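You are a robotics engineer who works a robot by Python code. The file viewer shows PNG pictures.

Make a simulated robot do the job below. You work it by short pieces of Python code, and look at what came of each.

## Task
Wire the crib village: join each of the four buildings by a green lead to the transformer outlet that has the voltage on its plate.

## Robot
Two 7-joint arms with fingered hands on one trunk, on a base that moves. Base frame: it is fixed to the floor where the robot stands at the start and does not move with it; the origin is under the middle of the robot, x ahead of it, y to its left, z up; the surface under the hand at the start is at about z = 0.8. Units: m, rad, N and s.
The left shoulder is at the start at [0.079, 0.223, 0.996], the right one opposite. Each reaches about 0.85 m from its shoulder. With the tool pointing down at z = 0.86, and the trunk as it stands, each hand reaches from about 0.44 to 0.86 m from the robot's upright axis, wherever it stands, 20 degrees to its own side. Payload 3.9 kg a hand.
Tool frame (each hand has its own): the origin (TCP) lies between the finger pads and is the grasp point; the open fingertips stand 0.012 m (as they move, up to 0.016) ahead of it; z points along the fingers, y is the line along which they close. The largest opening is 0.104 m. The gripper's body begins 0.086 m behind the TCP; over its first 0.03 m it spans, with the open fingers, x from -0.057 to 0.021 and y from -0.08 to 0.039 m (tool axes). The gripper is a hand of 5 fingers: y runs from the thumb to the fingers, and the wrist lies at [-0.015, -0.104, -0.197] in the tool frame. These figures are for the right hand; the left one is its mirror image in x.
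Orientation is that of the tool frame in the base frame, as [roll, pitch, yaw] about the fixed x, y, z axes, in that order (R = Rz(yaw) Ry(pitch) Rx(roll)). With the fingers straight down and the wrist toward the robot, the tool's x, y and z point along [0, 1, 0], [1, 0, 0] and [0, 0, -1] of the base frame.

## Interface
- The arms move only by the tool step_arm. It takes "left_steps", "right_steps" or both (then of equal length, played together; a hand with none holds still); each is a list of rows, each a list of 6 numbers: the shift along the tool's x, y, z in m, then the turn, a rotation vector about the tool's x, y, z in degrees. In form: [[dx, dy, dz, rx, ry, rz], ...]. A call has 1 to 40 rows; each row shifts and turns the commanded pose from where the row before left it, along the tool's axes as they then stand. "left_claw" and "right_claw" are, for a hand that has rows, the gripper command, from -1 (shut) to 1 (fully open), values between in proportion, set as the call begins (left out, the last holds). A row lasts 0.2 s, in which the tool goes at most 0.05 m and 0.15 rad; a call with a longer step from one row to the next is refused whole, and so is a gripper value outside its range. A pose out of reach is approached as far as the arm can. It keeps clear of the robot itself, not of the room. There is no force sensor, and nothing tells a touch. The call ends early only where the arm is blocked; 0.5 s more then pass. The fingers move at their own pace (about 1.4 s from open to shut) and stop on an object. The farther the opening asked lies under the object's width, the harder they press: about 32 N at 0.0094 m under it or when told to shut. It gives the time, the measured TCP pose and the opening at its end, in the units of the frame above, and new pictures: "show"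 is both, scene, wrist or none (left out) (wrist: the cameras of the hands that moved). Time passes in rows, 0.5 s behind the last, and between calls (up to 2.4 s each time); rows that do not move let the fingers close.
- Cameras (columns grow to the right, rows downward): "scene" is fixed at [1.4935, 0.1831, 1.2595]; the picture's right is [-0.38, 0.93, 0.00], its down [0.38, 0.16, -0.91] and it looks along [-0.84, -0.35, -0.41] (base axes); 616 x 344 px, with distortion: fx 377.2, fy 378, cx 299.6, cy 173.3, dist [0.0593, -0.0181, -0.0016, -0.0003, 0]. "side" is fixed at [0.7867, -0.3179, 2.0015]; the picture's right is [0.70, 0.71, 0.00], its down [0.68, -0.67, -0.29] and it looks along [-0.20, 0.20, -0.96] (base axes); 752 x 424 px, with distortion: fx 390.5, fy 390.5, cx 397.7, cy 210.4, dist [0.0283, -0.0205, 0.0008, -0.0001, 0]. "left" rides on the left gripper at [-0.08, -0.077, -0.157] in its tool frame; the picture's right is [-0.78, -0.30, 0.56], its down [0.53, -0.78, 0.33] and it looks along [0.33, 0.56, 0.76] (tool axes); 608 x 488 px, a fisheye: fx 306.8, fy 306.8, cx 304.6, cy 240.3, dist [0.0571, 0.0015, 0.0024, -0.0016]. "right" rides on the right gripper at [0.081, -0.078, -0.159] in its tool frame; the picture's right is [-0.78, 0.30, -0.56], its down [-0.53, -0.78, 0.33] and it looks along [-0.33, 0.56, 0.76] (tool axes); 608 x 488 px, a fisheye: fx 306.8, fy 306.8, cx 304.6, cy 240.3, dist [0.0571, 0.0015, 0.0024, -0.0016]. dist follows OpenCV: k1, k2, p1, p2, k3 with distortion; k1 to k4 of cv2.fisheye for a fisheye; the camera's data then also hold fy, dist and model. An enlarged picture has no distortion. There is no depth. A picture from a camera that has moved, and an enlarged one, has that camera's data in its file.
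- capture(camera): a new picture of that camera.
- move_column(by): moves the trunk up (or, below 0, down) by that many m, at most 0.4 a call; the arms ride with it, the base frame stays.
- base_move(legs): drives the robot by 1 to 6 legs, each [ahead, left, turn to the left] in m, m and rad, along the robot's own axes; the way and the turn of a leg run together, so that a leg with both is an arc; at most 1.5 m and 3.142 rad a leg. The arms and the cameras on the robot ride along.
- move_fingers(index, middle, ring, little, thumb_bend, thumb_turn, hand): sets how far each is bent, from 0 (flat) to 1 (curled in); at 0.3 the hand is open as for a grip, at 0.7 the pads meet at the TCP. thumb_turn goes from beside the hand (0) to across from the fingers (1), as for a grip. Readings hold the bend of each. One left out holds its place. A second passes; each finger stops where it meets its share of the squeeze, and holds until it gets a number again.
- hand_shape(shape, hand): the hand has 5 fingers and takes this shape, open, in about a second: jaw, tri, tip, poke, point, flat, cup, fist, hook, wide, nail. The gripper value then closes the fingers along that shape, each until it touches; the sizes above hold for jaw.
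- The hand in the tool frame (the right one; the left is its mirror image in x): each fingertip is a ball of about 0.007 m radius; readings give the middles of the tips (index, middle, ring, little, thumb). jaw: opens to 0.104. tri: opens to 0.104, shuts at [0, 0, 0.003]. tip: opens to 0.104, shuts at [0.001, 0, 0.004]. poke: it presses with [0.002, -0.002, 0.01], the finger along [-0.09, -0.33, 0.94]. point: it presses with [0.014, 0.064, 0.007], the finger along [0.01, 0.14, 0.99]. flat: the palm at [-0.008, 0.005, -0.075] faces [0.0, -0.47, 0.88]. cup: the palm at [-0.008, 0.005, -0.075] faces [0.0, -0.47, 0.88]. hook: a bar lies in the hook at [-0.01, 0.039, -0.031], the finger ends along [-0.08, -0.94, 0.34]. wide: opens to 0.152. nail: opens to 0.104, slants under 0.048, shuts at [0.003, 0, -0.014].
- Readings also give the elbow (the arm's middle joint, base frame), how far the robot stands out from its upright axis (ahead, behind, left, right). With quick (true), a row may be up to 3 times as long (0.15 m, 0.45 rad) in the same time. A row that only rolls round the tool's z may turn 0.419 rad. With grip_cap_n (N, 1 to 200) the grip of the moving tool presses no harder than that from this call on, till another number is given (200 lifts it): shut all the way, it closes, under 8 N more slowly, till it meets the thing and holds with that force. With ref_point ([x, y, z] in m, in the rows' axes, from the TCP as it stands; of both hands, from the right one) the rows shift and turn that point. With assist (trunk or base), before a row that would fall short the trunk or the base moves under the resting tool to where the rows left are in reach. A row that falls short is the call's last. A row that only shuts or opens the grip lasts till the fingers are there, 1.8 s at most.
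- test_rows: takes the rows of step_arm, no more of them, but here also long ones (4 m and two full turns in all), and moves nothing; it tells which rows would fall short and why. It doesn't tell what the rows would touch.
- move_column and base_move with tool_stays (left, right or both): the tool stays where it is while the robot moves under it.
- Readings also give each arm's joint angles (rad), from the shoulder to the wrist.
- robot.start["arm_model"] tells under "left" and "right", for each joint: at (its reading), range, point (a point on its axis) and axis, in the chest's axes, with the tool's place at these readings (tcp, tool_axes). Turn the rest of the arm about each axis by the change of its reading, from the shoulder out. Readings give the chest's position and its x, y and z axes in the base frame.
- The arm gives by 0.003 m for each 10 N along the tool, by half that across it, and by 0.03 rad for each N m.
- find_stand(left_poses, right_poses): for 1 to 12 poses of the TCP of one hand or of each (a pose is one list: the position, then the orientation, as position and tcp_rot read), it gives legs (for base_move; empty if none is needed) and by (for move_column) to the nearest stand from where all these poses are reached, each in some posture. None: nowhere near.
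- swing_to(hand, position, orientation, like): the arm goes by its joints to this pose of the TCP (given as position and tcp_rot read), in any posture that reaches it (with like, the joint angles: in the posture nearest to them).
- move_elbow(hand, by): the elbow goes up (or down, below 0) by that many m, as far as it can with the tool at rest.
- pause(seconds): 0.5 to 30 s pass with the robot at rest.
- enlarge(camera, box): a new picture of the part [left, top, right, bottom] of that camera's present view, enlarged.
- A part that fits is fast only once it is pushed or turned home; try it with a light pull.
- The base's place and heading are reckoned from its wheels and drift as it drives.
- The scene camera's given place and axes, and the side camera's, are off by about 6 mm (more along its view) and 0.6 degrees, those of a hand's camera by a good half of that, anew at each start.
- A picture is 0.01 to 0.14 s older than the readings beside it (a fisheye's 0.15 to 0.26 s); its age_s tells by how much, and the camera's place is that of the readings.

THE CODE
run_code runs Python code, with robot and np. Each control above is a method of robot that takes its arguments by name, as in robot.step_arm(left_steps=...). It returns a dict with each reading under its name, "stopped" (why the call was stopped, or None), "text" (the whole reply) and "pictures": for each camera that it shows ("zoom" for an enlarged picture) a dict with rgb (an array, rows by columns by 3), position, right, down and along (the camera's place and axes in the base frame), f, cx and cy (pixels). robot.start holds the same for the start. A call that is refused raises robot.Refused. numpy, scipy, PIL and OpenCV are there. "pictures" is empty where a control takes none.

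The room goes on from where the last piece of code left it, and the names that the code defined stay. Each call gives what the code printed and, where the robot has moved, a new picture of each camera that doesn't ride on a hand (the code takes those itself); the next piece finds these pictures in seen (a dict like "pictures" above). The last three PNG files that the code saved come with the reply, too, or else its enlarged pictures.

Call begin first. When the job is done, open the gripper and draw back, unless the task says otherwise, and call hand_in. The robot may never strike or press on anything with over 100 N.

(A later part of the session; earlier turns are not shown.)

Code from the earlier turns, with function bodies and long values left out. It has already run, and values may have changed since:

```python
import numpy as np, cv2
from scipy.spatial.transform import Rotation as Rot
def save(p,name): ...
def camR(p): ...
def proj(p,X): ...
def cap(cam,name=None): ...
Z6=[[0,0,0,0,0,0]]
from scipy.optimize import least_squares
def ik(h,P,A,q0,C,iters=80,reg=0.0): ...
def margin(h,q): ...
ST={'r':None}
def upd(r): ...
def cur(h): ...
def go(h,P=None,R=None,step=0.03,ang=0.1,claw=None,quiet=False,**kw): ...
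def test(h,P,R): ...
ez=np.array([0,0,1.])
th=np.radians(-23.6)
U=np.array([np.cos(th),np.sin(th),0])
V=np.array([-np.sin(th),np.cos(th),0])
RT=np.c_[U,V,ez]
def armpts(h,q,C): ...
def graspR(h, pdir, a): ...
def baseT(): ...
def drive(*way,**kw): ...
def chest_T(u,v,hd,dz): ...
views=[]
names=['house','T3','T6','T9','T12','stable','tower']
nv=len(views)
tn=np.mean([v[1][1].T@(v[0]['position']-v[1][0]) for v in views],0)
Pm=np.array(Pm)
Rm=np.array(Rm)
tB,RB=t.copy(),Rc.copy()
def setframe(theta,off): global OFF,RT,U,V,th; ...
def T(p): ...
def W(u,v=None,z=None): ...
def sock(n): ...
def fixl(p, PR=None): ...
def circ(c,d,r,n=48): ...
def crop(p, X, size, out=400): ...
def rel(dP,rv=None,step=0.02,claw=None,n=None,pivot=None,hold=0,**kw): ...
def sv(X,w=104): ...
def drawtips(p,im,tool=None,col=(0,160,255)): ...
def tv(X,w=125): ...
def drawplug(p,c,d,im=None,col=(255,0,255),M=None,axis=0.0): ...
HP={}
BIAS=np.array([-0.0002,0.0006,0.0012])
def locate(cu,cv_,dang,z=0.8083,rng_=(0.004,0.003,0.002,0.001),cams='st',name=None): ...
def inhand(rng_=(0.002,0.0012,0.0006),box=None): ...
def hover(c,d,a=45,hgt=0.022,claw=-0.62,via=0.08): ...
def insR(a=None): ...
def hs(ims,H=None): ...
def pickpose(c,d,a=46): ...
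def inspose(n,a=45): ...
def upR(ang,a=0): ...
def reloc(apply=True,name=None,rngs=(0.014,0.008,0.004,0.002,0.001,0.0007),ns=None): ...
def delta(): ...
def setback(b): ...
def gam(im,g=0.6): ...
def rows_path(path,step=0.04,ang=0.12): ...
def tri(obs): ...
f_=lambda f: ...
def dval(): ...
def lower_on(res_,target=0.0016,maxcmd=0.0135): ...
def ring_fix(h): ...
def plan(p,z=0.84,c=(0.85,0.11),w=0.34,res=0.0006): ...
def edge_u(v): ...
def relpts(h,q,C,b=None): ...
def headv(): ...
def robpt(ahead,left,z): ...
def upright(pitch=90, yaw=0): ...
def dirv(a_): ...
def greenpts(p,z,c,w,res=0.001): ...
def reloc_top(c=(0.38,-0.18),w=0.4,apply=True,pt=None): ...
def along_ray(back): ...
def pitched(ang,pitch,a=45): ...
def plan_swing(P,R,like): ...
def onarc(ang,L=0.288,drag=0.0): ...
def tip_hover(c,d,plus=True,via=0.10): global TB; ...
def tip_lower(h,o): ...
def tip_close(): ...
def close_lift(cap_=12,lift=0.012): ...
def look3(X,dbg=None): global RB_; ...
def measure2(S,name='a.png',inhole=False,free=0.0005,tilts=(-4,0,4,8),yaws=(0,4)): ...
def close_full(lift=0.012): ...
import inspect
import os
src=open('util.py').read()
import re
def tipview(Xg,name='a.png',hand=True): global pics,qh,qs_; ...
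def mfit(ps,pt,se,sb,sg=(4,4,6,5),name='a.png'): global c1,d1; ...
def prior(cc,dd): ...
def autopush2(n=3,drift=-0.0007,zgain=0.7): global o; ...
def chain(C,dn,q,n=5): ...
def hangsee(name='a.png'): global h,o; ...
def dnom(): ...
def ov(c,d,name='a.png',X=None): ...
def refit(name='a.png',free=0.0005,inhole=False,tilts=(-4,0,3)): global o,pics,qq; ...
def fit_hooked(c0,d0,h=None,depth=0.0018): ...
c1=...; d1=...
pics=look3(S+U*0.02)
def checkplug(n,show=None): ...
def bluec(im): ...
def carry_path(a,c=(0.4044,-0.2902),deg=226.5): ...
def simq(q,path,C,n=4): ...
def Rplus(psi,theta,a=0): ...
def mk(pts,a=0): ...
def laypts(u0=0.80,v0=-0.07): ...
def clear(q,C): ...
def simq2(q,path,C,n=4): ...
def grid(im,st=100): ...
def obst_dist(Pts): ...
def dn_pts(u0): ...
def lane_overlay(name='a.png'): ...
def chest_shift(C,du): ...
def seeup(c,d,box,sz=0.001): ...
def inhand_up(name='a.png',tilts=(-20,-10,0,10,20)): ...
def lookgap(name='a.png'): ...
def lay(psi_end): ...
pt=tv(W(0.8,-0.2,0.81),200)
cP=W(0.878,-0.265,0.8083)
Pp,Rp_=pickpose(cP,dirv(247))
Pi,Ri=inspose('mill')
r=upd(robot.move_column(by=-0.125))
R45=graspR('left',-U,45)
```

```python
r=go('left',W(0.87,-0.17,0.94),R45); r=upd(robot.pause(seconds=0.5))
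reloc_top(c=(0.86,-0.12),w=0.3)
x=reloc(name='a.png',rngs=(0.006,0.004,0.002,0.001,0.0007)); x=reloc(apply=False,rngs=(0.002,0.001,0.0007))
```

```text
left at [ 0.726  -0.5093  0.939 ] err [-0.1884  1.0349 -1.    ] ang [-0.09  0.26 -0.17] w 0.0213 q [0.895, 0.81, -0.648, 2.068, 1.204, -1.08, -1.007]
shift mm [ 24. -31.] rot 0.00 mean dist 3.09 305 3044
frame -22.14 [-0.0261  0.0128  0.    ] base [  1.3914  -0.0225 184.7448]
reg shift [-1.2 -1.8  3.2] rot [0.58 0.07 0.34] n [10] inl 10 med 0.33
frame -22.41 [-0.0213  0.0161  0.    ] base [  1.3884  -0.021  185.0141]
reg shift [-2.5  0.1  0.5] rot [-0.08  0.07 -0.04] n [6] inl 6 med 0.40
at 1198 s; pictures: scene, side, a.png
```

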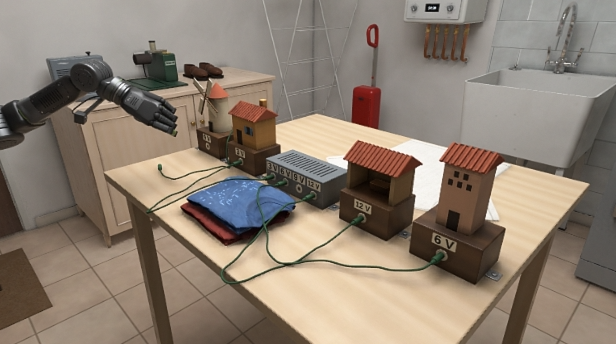

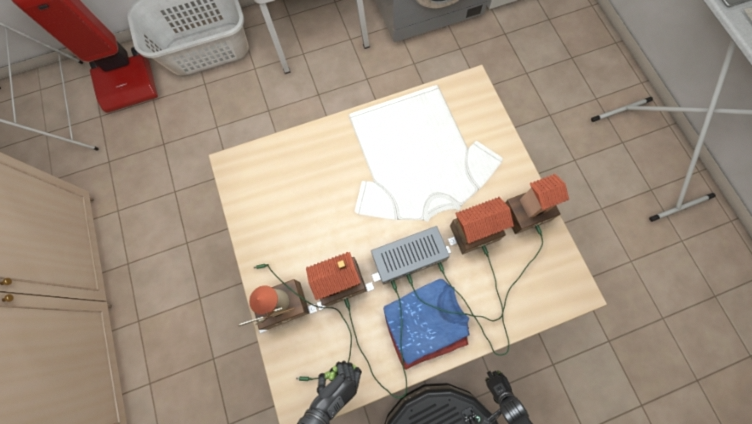

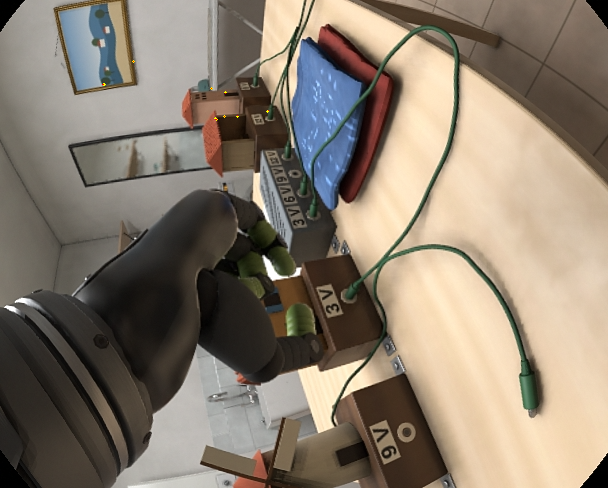

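```python
setframe(np.radians(-22.14),np.array([-0.0156,-0.025,0.0]))
def reloc_pts(obs):
    pf=fixl(cap('left')); th0,O0=th,OFF.copy()
    def f(x):
        Rz=Rot.from_euler('z',th0+x[2]).as_matrix(); return np.concatenate([proj(pf,O0+np.r_[x[:2],0]+Rz@np.array(X))-np.array(px) for X,px in obs])
    s_=least_squares(f,np.zeros(3)); print(s_.fun.round(1)); setframe(th0+s_.x[2],O0+np.r_[s_.x[:2],0]); print('frame',np.degrees(th).round(2),OFF.round(4),'base',baseT())
reloc_pts([((0.715,-0.265,0.8308),(406,432)),((0.715,-0.085,0.8308),(347,296)),((0.715,0.16,0.8308),(295,174)),((0.878,-0.265,0.8083),(528,391))])
x=reloc(name='a.png',rngs=(0.004,0.002,0.001,0.0007)); x=reloc(apply=False,rngs=(0.002,0.001,0.0007))
```

```text
[   5.1 -166.8   49.2  -32.9   79.8   86.1 -108.5 -128. ]
frame 0.77 [-2.5973 -2.0172  0.    ] base [  3.8713   1.4325 161.8309]
reg shift [0. 0. 0.] rot [0. 0. 0.] n [0] inl 0 med -1.00
frame 0.84 [-2.5945 -2.0216  0.    ] base [  3.8703   1.4322 161.7609]
reg shift [0. 0. 0.] rot [0. 0. 0.] n [0] inl 0 med -1.00
at 1198 s; pictures: a.png
```

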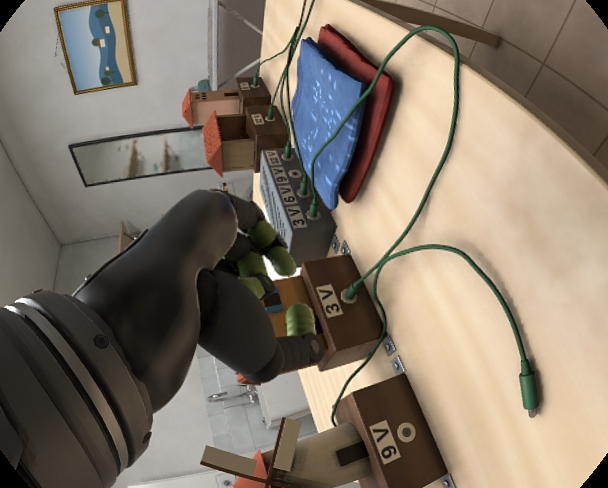

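```python
setframe(np.radians(-22.14),np.array([-0.0156,-0.025,0.0]))
def reloc_pts(obs):
    pf=fixl(cap('left')); th0,O0=th,OFF.copy()
    def f(x):
        Rz=Rot.from_euler('z',th0+x[2]*0.01).as_matrix(); return np.concatenate([proj(pf,O0+np.r_[x[:2]*0.01,0]+Rz@np.array(X))-np.array(px) for X,px in obs])
    print(f(np.zeros(3)).round(0))
    s_=least_squares(f,np.zeros(3),bounds=(-10,10),diff_step=None); print(s_.x,s_.fun.round(1))
    if abs(s_.fun).max()<6: setframe(th0+s_.x[2]*0.01,O0+np.r_[s_.x[:2]*0.01,0]); print('frame',np.degrees(th).round(2),OFF.round(4),'base',baseT())
reloc_pts([((0.715,-0.265,0.8308),(406,432)),((0.715,-0.085,0.8308),(347,296)),((0.715,0.16,0.8308),(295,174)),((0.878,-0.265,0.8083),(528,391))])
x=reloc(apply=False,name='a.png',rngs=(0.004,0.002,0.001,0.0007))
```

```text
[-149. -316. -216. -222. -338. -140. -199. -346.]
[-10. -10. -10.] [ -76.  -263.9  -95.9 -161.1 -195.6  -93.1 -127.1 -251.4]
reg shift [-7.8 -0.3 -5.8] rot [-0.04  0.12  0.01] n [32] inl 28 med 0.67
at 1198 s; pictures: a.png
```

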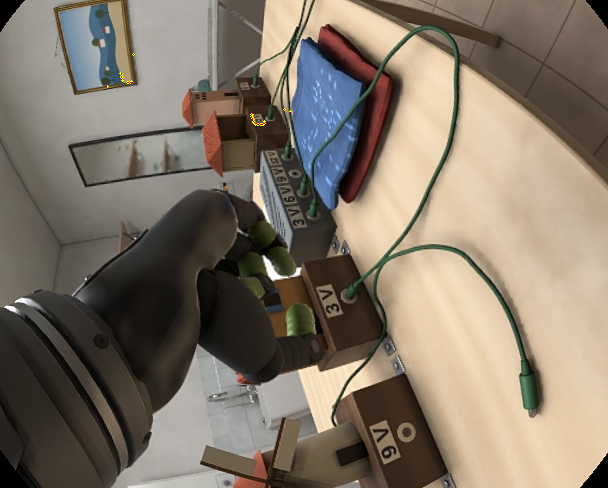

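```python
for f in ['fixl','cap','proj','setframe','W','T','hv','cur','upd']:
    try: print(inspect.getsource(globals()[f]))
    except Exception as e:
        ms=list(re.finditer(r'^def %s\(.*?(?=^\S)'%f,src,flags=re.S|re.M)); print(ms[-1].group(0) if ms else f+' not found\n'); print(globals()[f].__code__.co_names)
raw=cap('left'); pf=fixl(raw)
for k in ('position','right','down','along','f','cx','cy'): print(k,raw[k],pf[k])
print(cur('left'))
```

```text
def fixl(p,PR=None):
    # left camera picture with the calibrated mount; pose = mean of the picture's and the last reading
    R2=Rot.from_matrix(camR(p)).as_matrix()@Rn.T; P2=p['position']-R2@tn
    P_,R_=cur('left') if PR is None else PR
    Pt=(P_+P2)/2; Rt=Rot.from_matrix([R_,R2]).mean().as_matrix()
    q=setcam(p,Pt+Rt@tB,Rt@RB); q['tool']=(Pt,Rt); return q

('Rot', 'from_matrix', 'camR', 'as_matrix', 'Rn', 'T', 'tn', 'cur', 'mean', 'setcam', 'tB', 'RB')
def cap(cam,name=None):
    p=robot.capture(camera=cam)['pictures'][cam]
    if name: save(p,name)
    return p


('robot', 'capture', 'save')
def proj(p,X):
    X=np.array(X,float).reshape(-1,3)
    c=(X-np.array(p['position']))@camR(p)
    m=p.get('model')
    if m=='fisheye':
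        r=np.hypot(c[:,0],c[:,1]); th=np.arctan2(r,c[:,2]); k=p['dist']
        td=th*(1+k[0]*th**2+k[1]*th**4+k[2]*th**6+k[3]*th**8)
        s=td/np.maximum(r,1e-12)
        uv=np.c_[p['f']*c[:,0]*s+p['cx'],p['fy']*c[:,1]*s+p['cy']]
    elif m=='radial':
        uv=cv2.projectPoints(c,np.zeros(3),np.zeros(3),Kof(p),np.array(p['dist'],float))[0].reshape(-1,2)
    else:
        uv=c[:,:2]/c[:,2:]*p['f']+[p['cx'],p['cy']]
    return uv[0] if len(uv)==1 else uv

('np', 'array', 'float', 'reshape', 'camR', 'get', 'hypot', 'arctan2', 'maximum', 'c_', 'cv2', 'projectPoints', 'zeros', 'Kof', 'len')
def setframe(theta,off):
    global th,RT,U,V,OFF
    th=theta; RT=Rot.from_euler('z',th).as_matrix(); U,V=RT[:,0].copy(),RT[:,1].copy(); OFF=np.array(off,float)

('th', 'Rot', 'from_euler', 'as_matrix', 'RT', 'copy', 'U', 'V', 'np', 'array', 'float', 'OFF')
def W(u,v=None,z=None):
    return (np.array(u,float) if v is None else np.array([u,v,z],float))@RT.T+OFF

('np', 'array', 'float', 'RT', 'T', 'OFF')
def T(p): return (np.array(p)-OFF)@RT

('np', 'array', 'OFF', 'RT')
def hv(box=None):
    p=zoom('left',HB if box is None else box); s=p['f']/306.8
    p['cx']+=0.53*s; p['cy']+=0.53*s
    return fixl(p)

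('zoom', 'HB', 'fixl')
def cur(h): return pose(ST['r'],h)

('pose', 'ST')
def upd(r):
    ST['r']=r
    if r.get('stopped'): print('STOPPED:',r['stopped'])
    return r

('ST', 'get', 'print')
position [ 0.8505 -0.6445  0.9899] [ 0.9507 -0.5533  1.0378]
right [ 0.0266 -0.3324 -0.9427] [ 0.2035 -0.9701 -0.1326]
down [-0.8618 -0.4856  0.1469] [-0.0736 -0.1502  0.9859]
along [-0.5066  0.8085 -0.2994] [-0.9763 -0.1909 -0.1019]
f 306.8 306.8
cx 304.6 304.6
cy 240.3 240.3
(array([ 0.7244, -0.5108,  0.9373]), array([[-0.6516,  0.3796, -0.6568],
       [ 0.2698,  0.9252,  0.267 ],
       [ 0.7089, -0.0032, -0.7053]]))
at 1198 s; pictures: none, as the robot has not moved
```

```python
for m in re.finditer(r'^.*\bRn\b.*$',src,flags=re.M): print(m.group(0)[:260])
print(tn,tB,Rot.from_matrix(RB).as_rotvec())
st_l=robot.start['pictures'].get('left'); 
Rs_=Rot.from_euler('xyz',robot.start['left_tcp_rot']).as_matrix()
if st_l is not None: print(Rs_.T@camR(st_l), Rs_.T@(st_l['position']-np.array(robot.start['left_position'])))
print(cur('left')[1].T@camR(raw))
print([f for f in os.listdir('.') if not f.endswith('.png')])
import types
used={}
for n_,f_ in list(globals().items()):
    if isinstance(f_,types.FunctionType):
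        def names(co):
            s=set(co.co_names)
            for k in co.co_consts:
                if isinstance(k,types.CodeType): s|=names(k)
            return s
        for nm in names(f_.__code__):
            if nm in globals() and not callable(globals()[nm]) and not isinstance(globals()[nm],types.ModuleType): used.setdefault(nm,[]).append(n_)
print({k:v[:3] for k,v in used.items()})
```

```text
R2=Rot.from_matrix(camR(p)).as_matrix()@Rn.T; P2=p['position']-R2@tn
[-0.0812 -0.0772 -0.1569] [-0.087  -0.0844 -0.1622] [-0.673  -0.6698 -2.5062]
[[-0.7781  0.5323  0.3335]
 [-0.2925 -0.777   0.5575]
 [ 0.5558  0.3361  0.7603]] [-0.0804 -0.0767 -0.1543]
[[-0.7753  0.5347  0.336 ]
 [-0.2944 -0.7768  0.5567]
 [ 0.5586  0.3327  0.7597]]
['now.json', '.link', '.new', '.mark', '.shown', 'util.py', 'printed.txt', 'pics']
{'c_': ['ray', 'proj', 'rect'], 'robot': ['zoom', 'cap', 'go'], 'AM': ['fk', 'ik', 'margin'], 'r_': ['ik', 'rows_to', 'armpts'], 'ST': ['upd', 'cur', 'swingq'], 'RT': ['T', 'W', 'setframe'], 'OFF': ['T', 'W', 'setframe'], 'ez': ['look_pose', 'graspR', 'ring'], 'CAMT': ['look_pose'], 'rng': ['best_ik'], 'th': ['baseT', 'chest_T', 'setframe'], 'pi': ['legs_for', 'ring', 'solve'], 'views': ['view'], 'U': ['RR', 'setframe', 'wall_model'], 'V': ['ring', 'setframe', 'measure'], 'x': ['ring', 'fitplug', 'register'], 'par': ['fnd'], 'FL': ['fish', 'hand_ok'], 'Pm': ['unpack'], 'Rm': ['unpack'], 'Rn': ['unpack', 'fixl'], 'tn': ['unpack', 'fixl'], 'nv': ['unpack', 'solve'], 'vi': ['solve'], 'res': ['solve'], 'O': ['solve'], 'tB': ['toolcam', 'fixl', 'register'], 'RB': ['toolcam', 'fixl', 'register'], 'Rh': ['f_'], 'R45': ['f_', 'rollR', 'chain'], 'U0': ['sock', 'boxe', 'wall_model'], 'ZS': ['sock', 'wall_model', 'top_match'], 'V0': ['sock', 'wall_model', 'top_match'],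 'SV': ['sock', 'wall_model', 'register'], 'FIX': ['fixs'], 'roll': ['fitplug'], 'PL': ['fitplug', 'grasp_pose', 'coarse'], 'PINCH': ['grasp_pose', 'pinch_off', 'pinch_pt'], 'ZT': ['grasp_pose', 'boxe'], 'Z6': ['rel', 'grab', 'close_lift'], 'HB': ['hv', 'grab', 'measure_edge'], 'S0': ['sv'], 'HPOLY': ['hand_ok'], 'TEX': ['top_match'], 'T0': ['tv'], 'RB_': ['look3'], 'RINGFIX': ['look3'], 'PARTS': ['sil', 'hulls'], 'HP': ['measure', 'align', 'straighten'], 'BACK': ['hover', 'descend'], 'NB': ['descend', 'inhand', 'lower_on'], 'BIAS': ['plug_to', '_look3'], 'ZTOP': ['measure_edge'], 'pics': ['closeup', 'set_link', 'tipview'], 'qa': ['closeup'], 'qb': ['closeup'], 'S': ['closeup', 'set_link', 'push'], 'o': ['push', 'autopush', 'refit'], 'dt': ['simpath'], 'e2': ['onarc'], 'j0': ['onarc'], 'TB': ['tip_hover', 'tip_lower', 'inhand_up'], 'PT': ['tip_hover'], 'qh': ['tipview', 'mfit'], 'qs_': ['tipview', 'mfit'], 'c1': ['mfit'], 'd1': ['mfit'], 'd_': ['prior'], 'qq': ['refit'], 'cH': ['chain', 'hangsee'], 'Ri': ['chain'], 'Pi': ['chain'], 'dH': ['hangsee'], 'h': ['hangsee']}
at 1198 s; pictures: none, as the robot has not moved
```

```python
print(type(views),len(views)); v0_=views[0] if isinstance(views,list) else list(views.values())[0]
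print(type(v0_), v0_.keys() if isinstance(v0_,dict) else [type(k) for k in v0_])
for m in re.finditer(r'^def (view|unpack)\(.*?(?=^\S)',src,flags=re.S|re.M): print(m.group(0))
print(type(Pm),np.shape(Pm),np.shape(Rm),nv)
```

```text
<class 'list'> 16
<class 'tuple'> [<class 'dict'>, <class 'tuple'>]
<class 'numpy.ndarray'> (16, 3) (16, 3, 3) 16
at 1198 s; pictures: none, as the robot has not moved
```

```python
Rl=[pr[1].T@Rot.from_matrix(camR(p)).as_matrix() for p,pr in views]; tl=[pr[1].T@(p['position']-pr[0]) for p,pr in views]
Rn=Rot.from_matrix(np.array(Rl)).mean().as_matrix(); print(Rn,np.mean(tl,0),tn)
Rn_keep=Rn.copy()
setframe(np.radians(-22.14),np.array([-0.0156,-0.025,0.0]))
reloc_pts([((0.715,-0.265,0.8308),(406,432)),((0.715,-0.085,0.8308),(347,296)),((0.715,0.16,0.8308),(295,174)),((0.878,-0.265,0.8083),(528,391))])
x=reloc(apply=False,name='a.png',rngs=(0.004,0.002,0.001,0.0007))
```

```text
[[-0.7764  0.5343  0.3343]
 [-0.2959 -0.7773  0.5551]
 [ 0.5565  0.3321  0.7616]] [-0.0812 -0.0772 -0.1569] [-0.0812 -0.0772 -0.1569]
[ -7. -21.  -5. -20.  -4. -14. -12. -33.]
[-1.9722 -2.8307  1.0201] [ 0.1  1.3  1.2  0.  -0.7 -0.8 -0.7 -0.5]
frame -21.56 [-0.0353 -0.0533  0.    ] base [  1.3754   0.0281 184.1609]
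reg shift [ 1.4 -0.8  1.9] rot [ 0.02 -0.05  0.08] n [392] inl 387 med 0.32
at 1198 s; pictures: a.png
```

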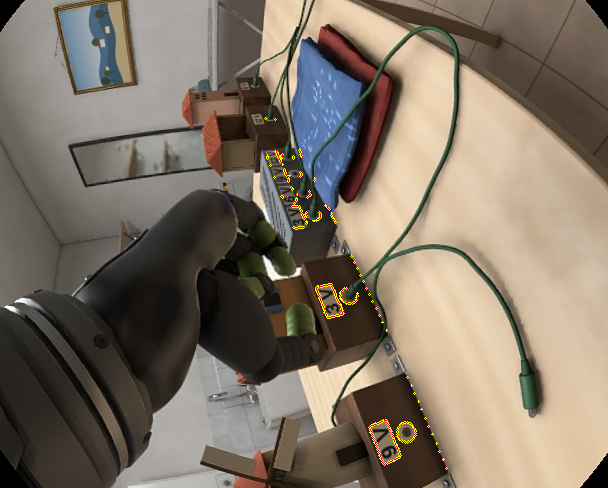

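```python
x=reloc(rngs=(0.004,0.002,0.001,0.0007)); x=reloc(apply=False,rngs=(0.002,0.001,0.0007))
R45=graspR('left',-U,45); S=sock('mill')
r=go('left',W(0.9,-0.12,0.96),upR(205,45))
c,d=locate(0.878,-0.265,247,cams='st',name='b.png')
Pp,Rp_=pickpose(c,d); print(test('left',Pp+ez*0.06,Rp_))
res_=hover(c,d,46,via=0.07)
```

```text
reg shift [ 1.3 -0.8  1.9] rot [ 0.02 -0.06  0.08] n [396] inl 390 med 0.34
frame -21.57 [-0.0354 -0.0522  0.    ] base [  1.3758   0.0274 184.1737]
reg shift [0.9 0.  1.7] rot [ 0.02 -0.03  0.09] n [392] inl 385 med 0.34
left at [ 0.7582 -0.4933  0.9604] err [0.7037 1.3544 0.4   ] ang [0.33 0.23 0.09] w 0.0213 q [0.965, 0.607, -0.754, 2.288, 0.607, -1.478, -0.325]
plug [ 0.8779 -0.2655  0.808 ] dir -113.5 [31, 53] med 0.92
every row is in reach
left fingertips at the last pose, as now bent (base frame): [[0.675, -0.605, 0.868], [0.702, -0.608, 0.9], [0.7, -0.616, 0.917], [0.698, -0.618, 0.93], [0.701, -0.631, 0.87]]
left at [ 0.6797 -0.6265  0.8703] err [ 0.7827 -0.0718  0.4544] ang [-0.08 -0.47 -0.26] w 0.021 q [0.752, 0.682, -0.754, 2.114, 0.103, -1.592, 0.03]
left at [ 0.6784 -0.6258  0.8223] err [-0.5173  0.6282  0.4544] ang [-0.27  0.07  0.35] w 0.021 q [0.661, 0.679, -0.798, 2.053, -0.005, -1.485, 0.089]
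apparent shift [ 0.9  0.6 -4.5] [24] pinch off [-5.3  1.2 26.9]
at 1204 s; pictures: scene, side, b.png, a.png
```

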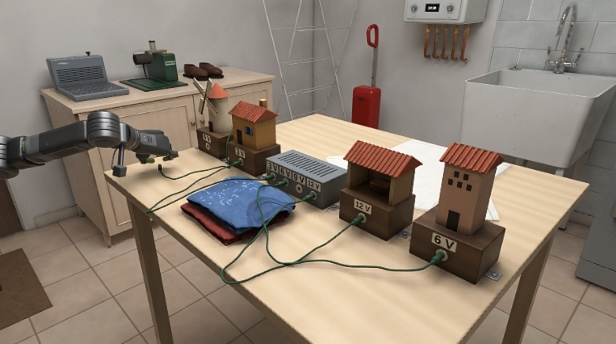

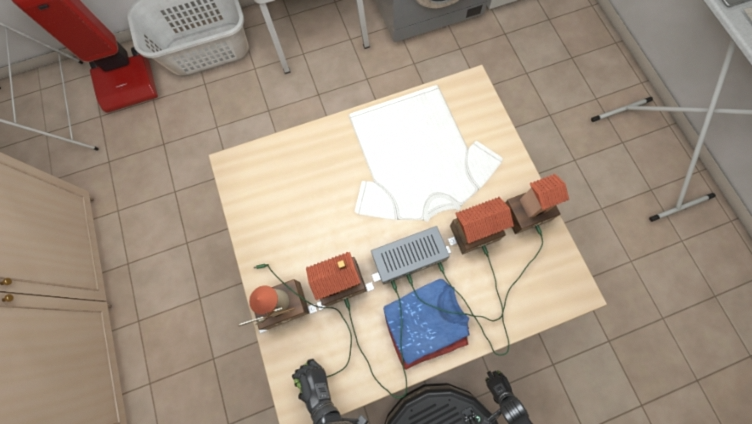

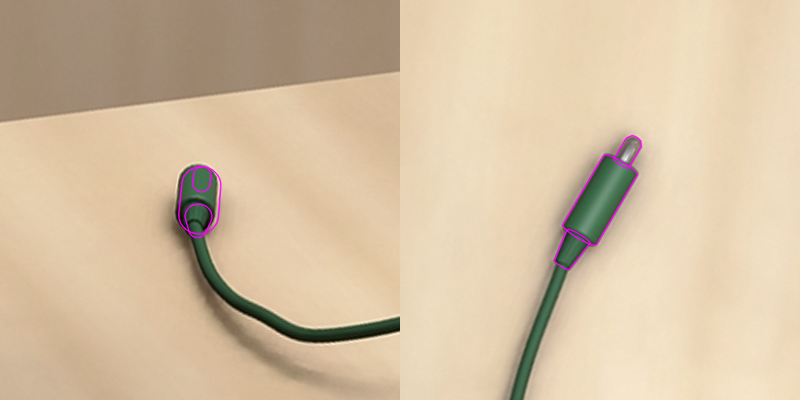

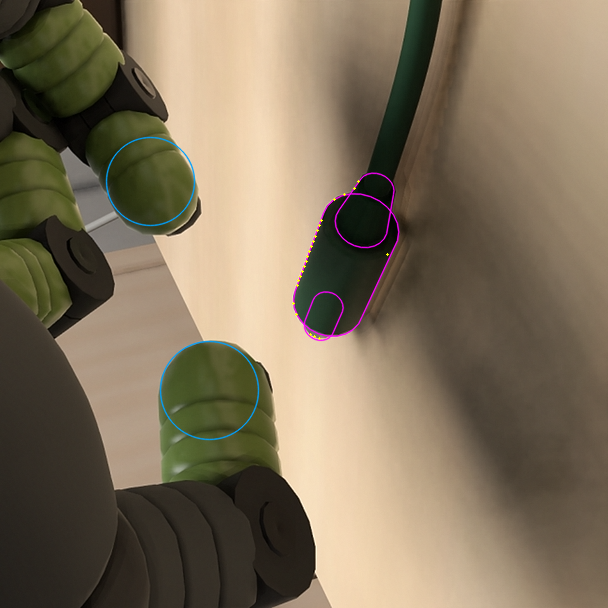

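```python
h=lower_on(res_); print(np.array(ST['r']['left_fingertips'])[[0,4]].tolist(),T(np.array(ST['r']['left_elbow'])),dnom())
if dval()<0.0024:
    h,o=close_full(lift=0.014); print(dnom())
    hq=dict(h); hq['rgb']=gam(h['rgb'],0.7); save(drawtips(hq,drawplug(hq,o['c'],o['d'])),'a.png')
```

```text
pinch off [-5.5  0.2  7.3] [19]
  cmd 3.0 got 3.3 side [-0.1  0.2 -0.1] [13] z 0.8000
  cmd 1.7 got 2.3 side [ 0.  -0.1  0. ] [12] z 0.8004
  cmd 1.0 got 0.1 side [ 0.  -0.1  0. ] [12] z 0.7993
delta 1.4 back 4.5 side -0.5 cmd 0.005733652463782194
[[-0.0031, 0.0164, -0.0126], [-0.0016, -0.0178, -0.0146]] [ 1.2262 -0.4074  0.8834] 1.7584330617718085
closed 0.0062 [[-0.0026, 0.0106, -0.0133], [-0.002, -0.0117, -0.0149]]
in hand [ -4.3  -1.6 -16.1] [ 0.771 -0.001  0.637] a 40 delta -0.9 sep 22.0 [7] w 0.0046
delta -0.9 back -2.1 side -0.7
-0.22081780091945719
at 1210 s; pictures: scene, side, a.png
```

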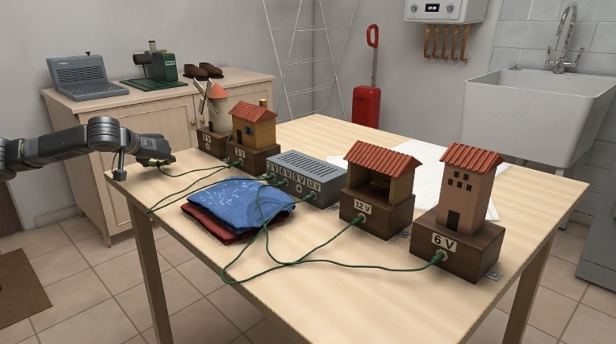

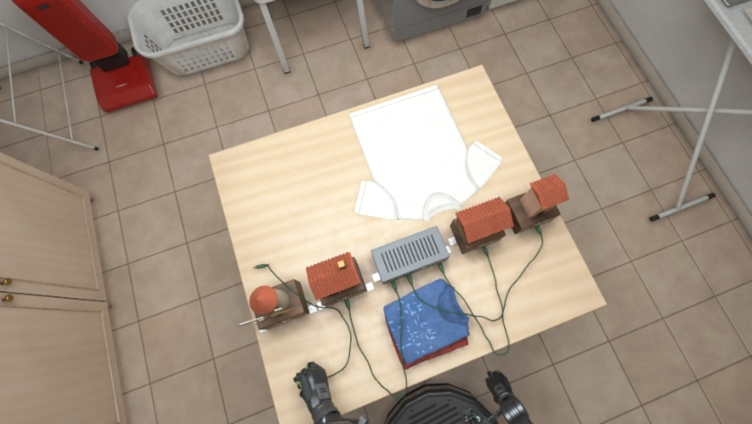

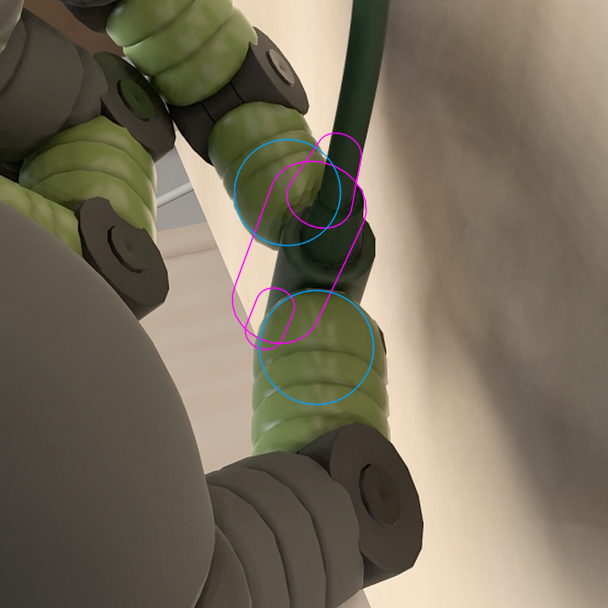

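```python
HP['c'],HP['d']=np.array([-0.0018,-0.0028,-0.0072]),np.array([0.72,-0.03,0.693]); h,o=inhand(); print(delta(),dnom()); setback(0.0055)
HP['c'][1]=-0.0028
Ri=insR(44.5); Pg=S+U*0.029-RT@BIAS-Ri@HP['c']
pth=[((0.82,-0.275,0.835),upR(205,45)),(tuple(T(Pg+U*0.02).round(4)),Ri),(tuple(T(Pg).round(4)),Ri)]
rows,ends=rows_path(pth,0.02,0.12); r=upd(robot.step_arm(left_steps=rows+Z6*2)); print(r['stopped'],T(cur('left')[0]),T(Pg),r['left_grip_width'],r['left_joint angles'])
o=refit(name=None); tipview(S+U*0.005)
```

```text
in hand [ 1.5 -2.1 -4.9] [ 0.723 -0.034  0.69 ] a 44 delta 3.3 sep 22.0 [18] w 0.0046
delta 3.3 back 9.7 side -0.3 4.026989075651809
None [ 0.7365 -0.2622  0.8232] [ 0.7376 -0.2628  0.8251] 0.0046 [1.07, 0.759, -0.956, 1.251, 1.742, -0.808, -1.815]
reg shift [ 0.4  0.3 -0.1] rot [ 0.   -0.02 -0.02] n [313, 0] inl 312 med 0.23
tip rel socket (u,v,z) mm [ 7.3  -2.23 -1.38]  yaw 4.1 pitch 2.2
[14, 2, 5] med 0.11 cam [-0.2 -0.2  0.2] in tool [-2.2 -4.  -7.8] [ 0.738 -0.067  0.672] w 0.0046 delta 3.6 back 5.5 side 2.3 tcp [ 737.4 -261.5  824.3]
reg shift [ 0.4  0.4 -0.1] rot [-0.   -0.02 -0.02] n [303, 0] inl 302 med 0.23
tip rel socket (u,v,z) mm [ 7.51 -2.01 -1.62]  yaw 4.1 pitch 2.2
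w 0.0046 tcp [ 737.4 -261.5  824.3] [[-0.0042, 0.0086, -0.0133], [-0.0033, -0.0121, -0.0147]] delta 3.6 back 5.5 side 2.3
at 1213 s; pictures: scene, side, a.png
```

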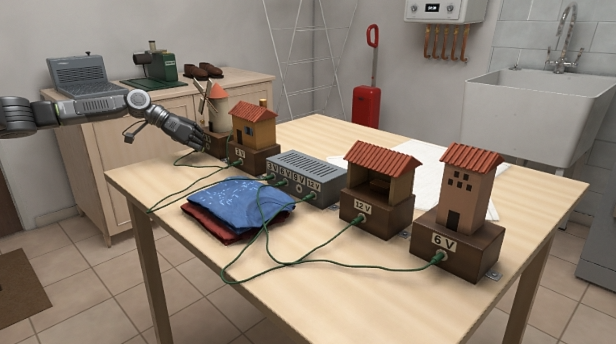

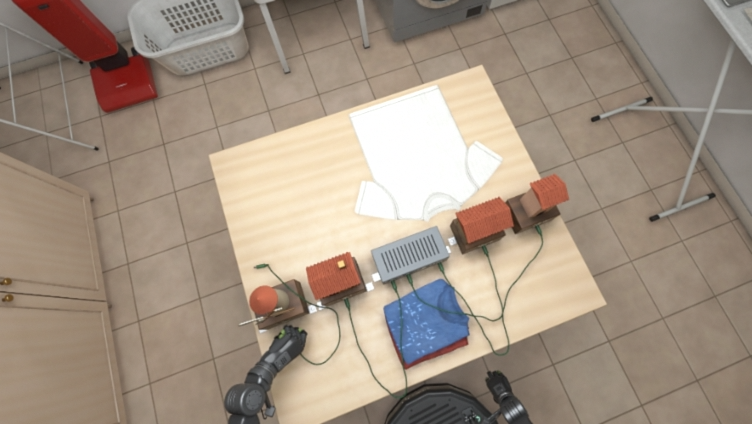

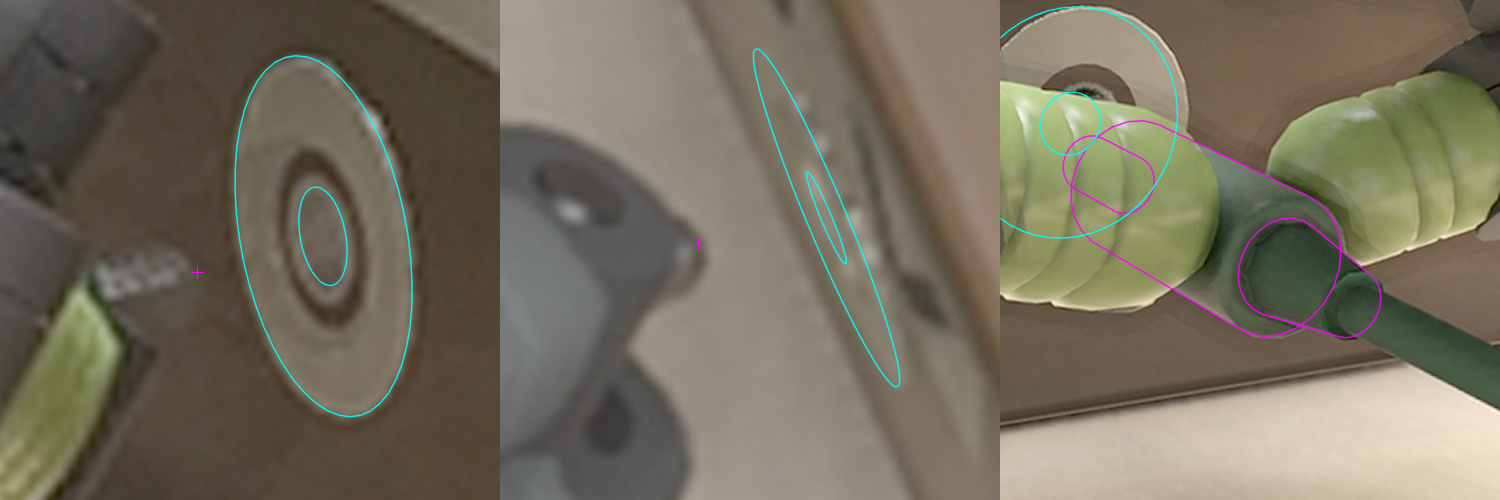

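```python
import inspect
e=mfit((205,285),(205,256),(357,303),(280,275)); print(e)
print(T(S), ST['r']['left_grip_width'])
```

```text
res [-0.   0.2  0.  -0.1 -0.5  0.9  0.6 -1.   0.   0.1 -0.1]
tip rel socket (u,v,z) mm [ 7.35 -1.3  -2.32]  yaw 3.1 pitch 1.6
[-0.0024 -0.0036 -0.0074] [ 0.7308 -0.0507  0.6807] delta 4.0 back 5.6 side 1.9
[ 7.3454 -1.3043 -2.3194]
[ 0.715  -0.265   0.8308] 0.0046
at 1213 s; pictures: a.png
```

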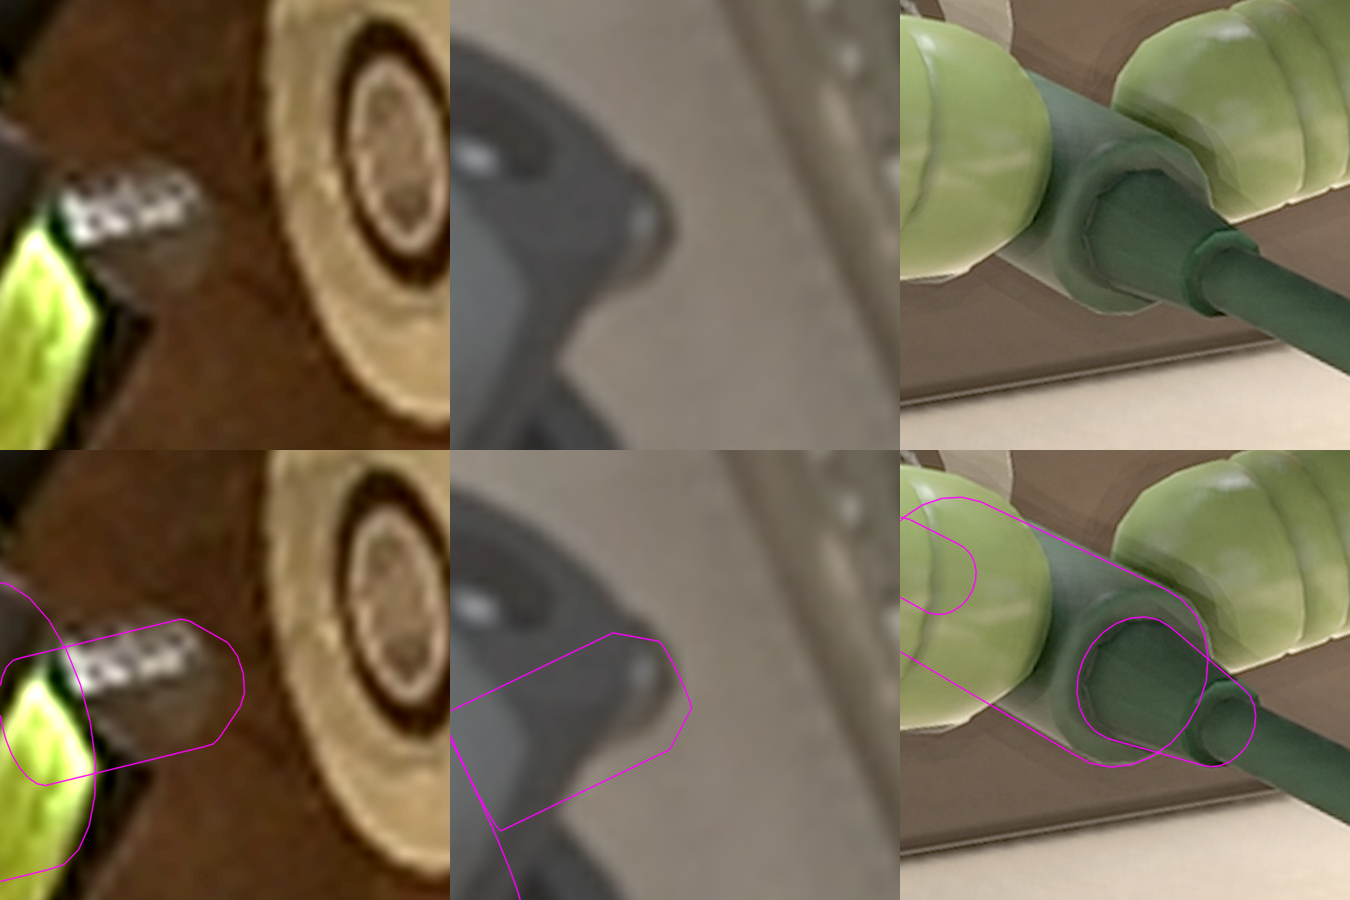

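```python
import dis,re
s=open('util.py').read() if __import__('os').path.exists('util.py') else ''
i=s.find('def rel'); print(s[i:i+900] if i>=0 else 'none')
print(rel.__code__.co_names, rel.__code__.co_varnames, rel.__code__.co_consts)
print(d1@RT)
```

```text
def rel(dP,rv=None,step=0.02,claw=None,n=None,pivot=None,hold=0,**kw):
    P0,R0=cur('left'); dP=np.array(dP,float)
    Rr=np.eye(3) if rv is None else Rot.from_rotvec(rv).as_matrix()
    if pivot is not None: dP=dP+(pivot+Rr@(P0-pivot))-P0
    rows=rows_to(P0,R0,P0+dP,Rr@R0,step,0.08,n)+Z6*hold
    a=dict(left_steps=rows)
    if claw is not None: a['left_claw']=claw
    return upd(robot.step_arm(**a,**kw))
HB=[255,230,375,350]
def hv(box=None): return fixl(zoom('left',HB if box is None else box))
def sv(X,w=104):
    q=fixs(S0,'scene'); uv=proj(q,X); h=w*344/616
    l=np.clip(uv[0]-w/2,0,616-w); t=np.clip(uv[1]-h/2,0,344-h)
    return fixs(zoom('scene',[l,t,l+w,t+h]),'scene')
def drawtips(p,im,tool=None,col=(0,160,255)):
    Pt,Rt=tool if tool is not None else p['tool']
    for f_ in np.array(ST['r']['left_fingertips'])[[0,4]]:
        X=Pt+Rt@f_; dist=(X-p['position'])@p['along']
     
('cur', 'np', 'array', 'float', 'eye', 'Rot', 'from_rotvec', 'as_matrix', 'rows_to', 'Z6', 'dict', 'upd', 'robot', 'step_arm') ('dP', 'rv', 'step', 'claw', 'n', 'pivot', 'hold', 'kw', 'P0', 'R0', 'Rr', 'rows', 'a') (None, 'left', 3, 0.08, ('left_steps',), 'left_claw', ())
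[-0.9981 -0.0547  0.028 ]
at 1213 s; pictures: none, as the robot has not moved
```

```python
def aim(c,d,tgt,pitch=None,step=0.003):
    X=c+d*0.022; dh=d-ez*d[2]; dh/=np.linalg.norm(dh); rv=np.cross(dh,-U)
    if pitch is not None: rv=rv+V*(np.radians(pitch)-np.arcsin(d[2]))
    Xg=S+RT@(np.array(tgt)/1000)
    return rel(Xg-X,rv=rv,pivot=X,step=step,hold=1)
aim(c1,d1,(1.8,-0.3,0.2))
tipview(S+U*0.002)
```

```text
reg shift [ 0.6  0.5 -1.3] rot [-0.04 -0.05  0.01] n [287, 0] inl 287 med 0.25
tip rel socket (u,v,z) mm [ 1.54  0.43 -0.49]  yaw -0.2 pitch 1.7
w 0.0046 tcp [ 731.8 -260.6  826.1] [[-0.0042, 0.0086, -0.0133], [-0.0033, -0.0121, -0.0147]] delta 4.0 back 5.6 side 1.9
at 1214 s; pictures: scene, side, a.png
```

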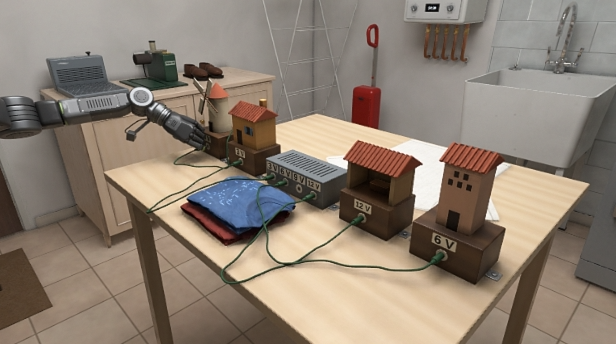

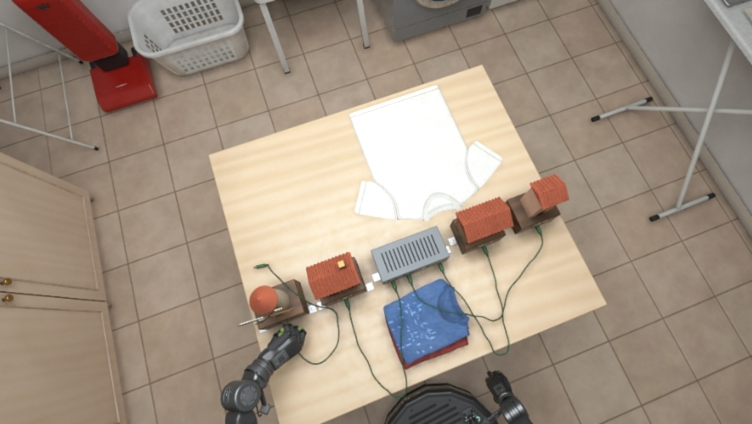

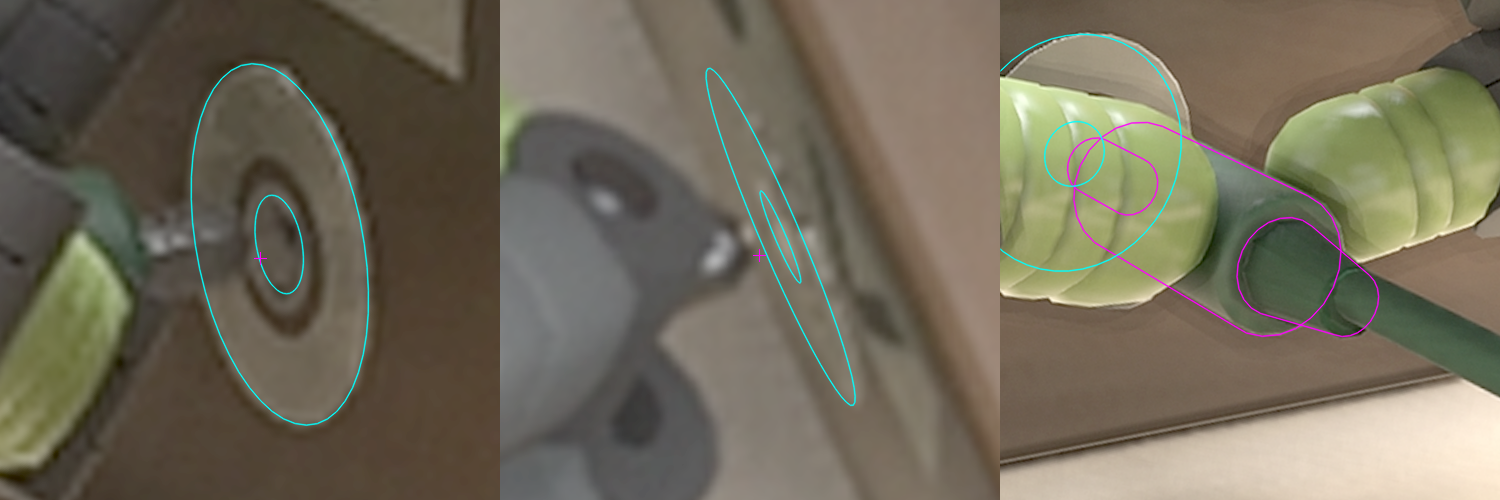

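```python
Pt,Rt=pics[0]['tool']; c_,d_=Pt+Rt@HP['c'],Rt@HP['d']
X=S+U*0.004
q=crop(pics[1],X,0.018,600); q['rgb']=np.clip((q['rgb'].astype(float)-25)*3.5,0,255).astype(np.uint8)
q2=crop(pics[2],X,0.018,600); q2['rgb']=np.clip((q2['rgb'].astype(float)-35)*2.5,0,255).astype(np.uint8)
def ring(q,im):
    for r_ in (0.003,0.011): cv2.polylines(im,[np.round(proj(q,circ(S,U,r_))*8).astype(np.int32)],True,(0,255,255),1,cv2.LINE_AA,3)
    return im
save(np.vstack([np.hstack([k['rgb'] for k in (q,q2)]),np.hstack([ring(k,drawplug(k,c_,d_)) for k in (q,q2)])]),'a.png')
for k in (q,q2): print([ (proj(k,S+a*0.001)-proj(k,S)).round(1) for a in (U,V,ez)])
```

```text
[array([-29.1,   5.5]), array([16.1, 10. ]), array([  0. , -31.3])]
[array([-30.5,  12.9]), array([13.4, 29.4]), array([ 0.1, -8.8])]
at 1214 s; pictures: a.png
```

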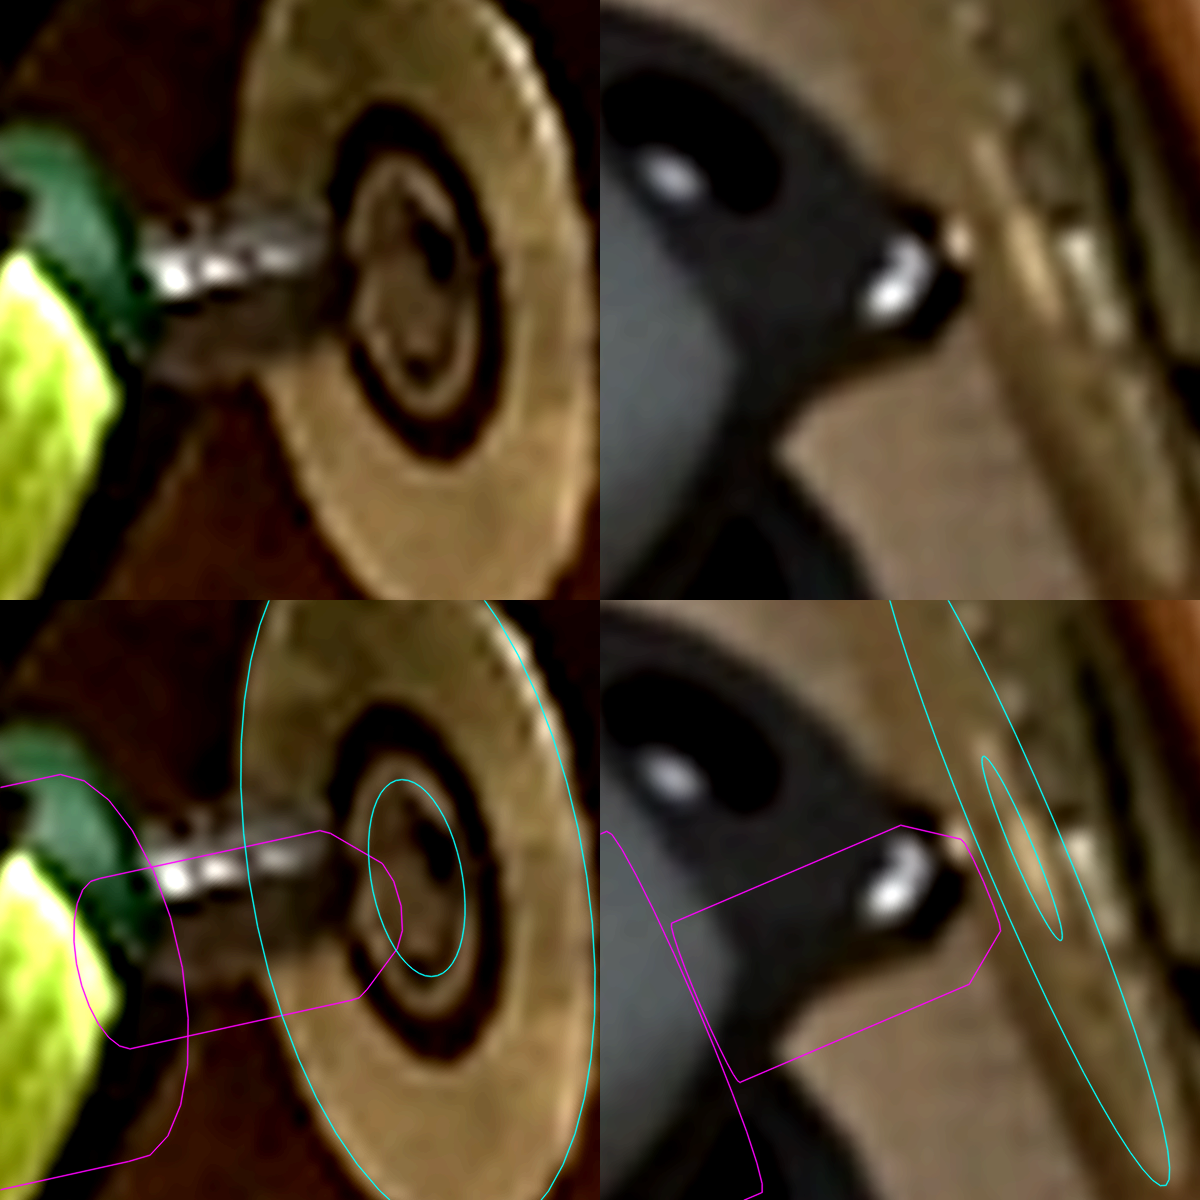

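```python
rel(-U*0.0042-V*0.0006-ez*0.0003,step=0.001,hold=1)
tipview(S+U*0.002)
Pt,Rt=pics[0]['tool']; c_,d_=Pt+Rt@HP['c'],Rt@HP['d']
def close2(X,c_,d_,name='b.png'):
    q=crop(pics[1],X,0.018,500); q['rgb']=np.clip((q['rgb'].astype(float)-25)*3.5,0,255).astype(np.uint8)
    q2=crop(pics[2],X,0.018,500); q2['rgb']=np.clip((q2['rgb'].astype(float)-35)*2.5,0,255).astype(np.uint8)
    save(np.vstack([np.hstack([k['rgb'] for k in (q,q2)]),np.hstack([ring(k,drawplug(k,c_,d_)) for k in (q,q2)])]),name)
close2(S+U*0.004,c_,d_)
```

```text
reg shift [ 0.4  0.4 -1.3] rot [ 0.02 -0.05  0.03] n [307, 0] inl 307 med 0.28
tip rel socket (u,v,z) mm [-2.45 -0.4  -0.11]  yaw -0.1 pitch 1.7
w 0.0 tcp [ 727.8 -261.4  826.5] [[-0.0054, 0.0024, -0.0135], [-0.0029, -0.0063, -0.0154]] delta 4.0 back 6.2 side 1.7
at 1216 s; pictures: scene, side, a.png, b.png
```

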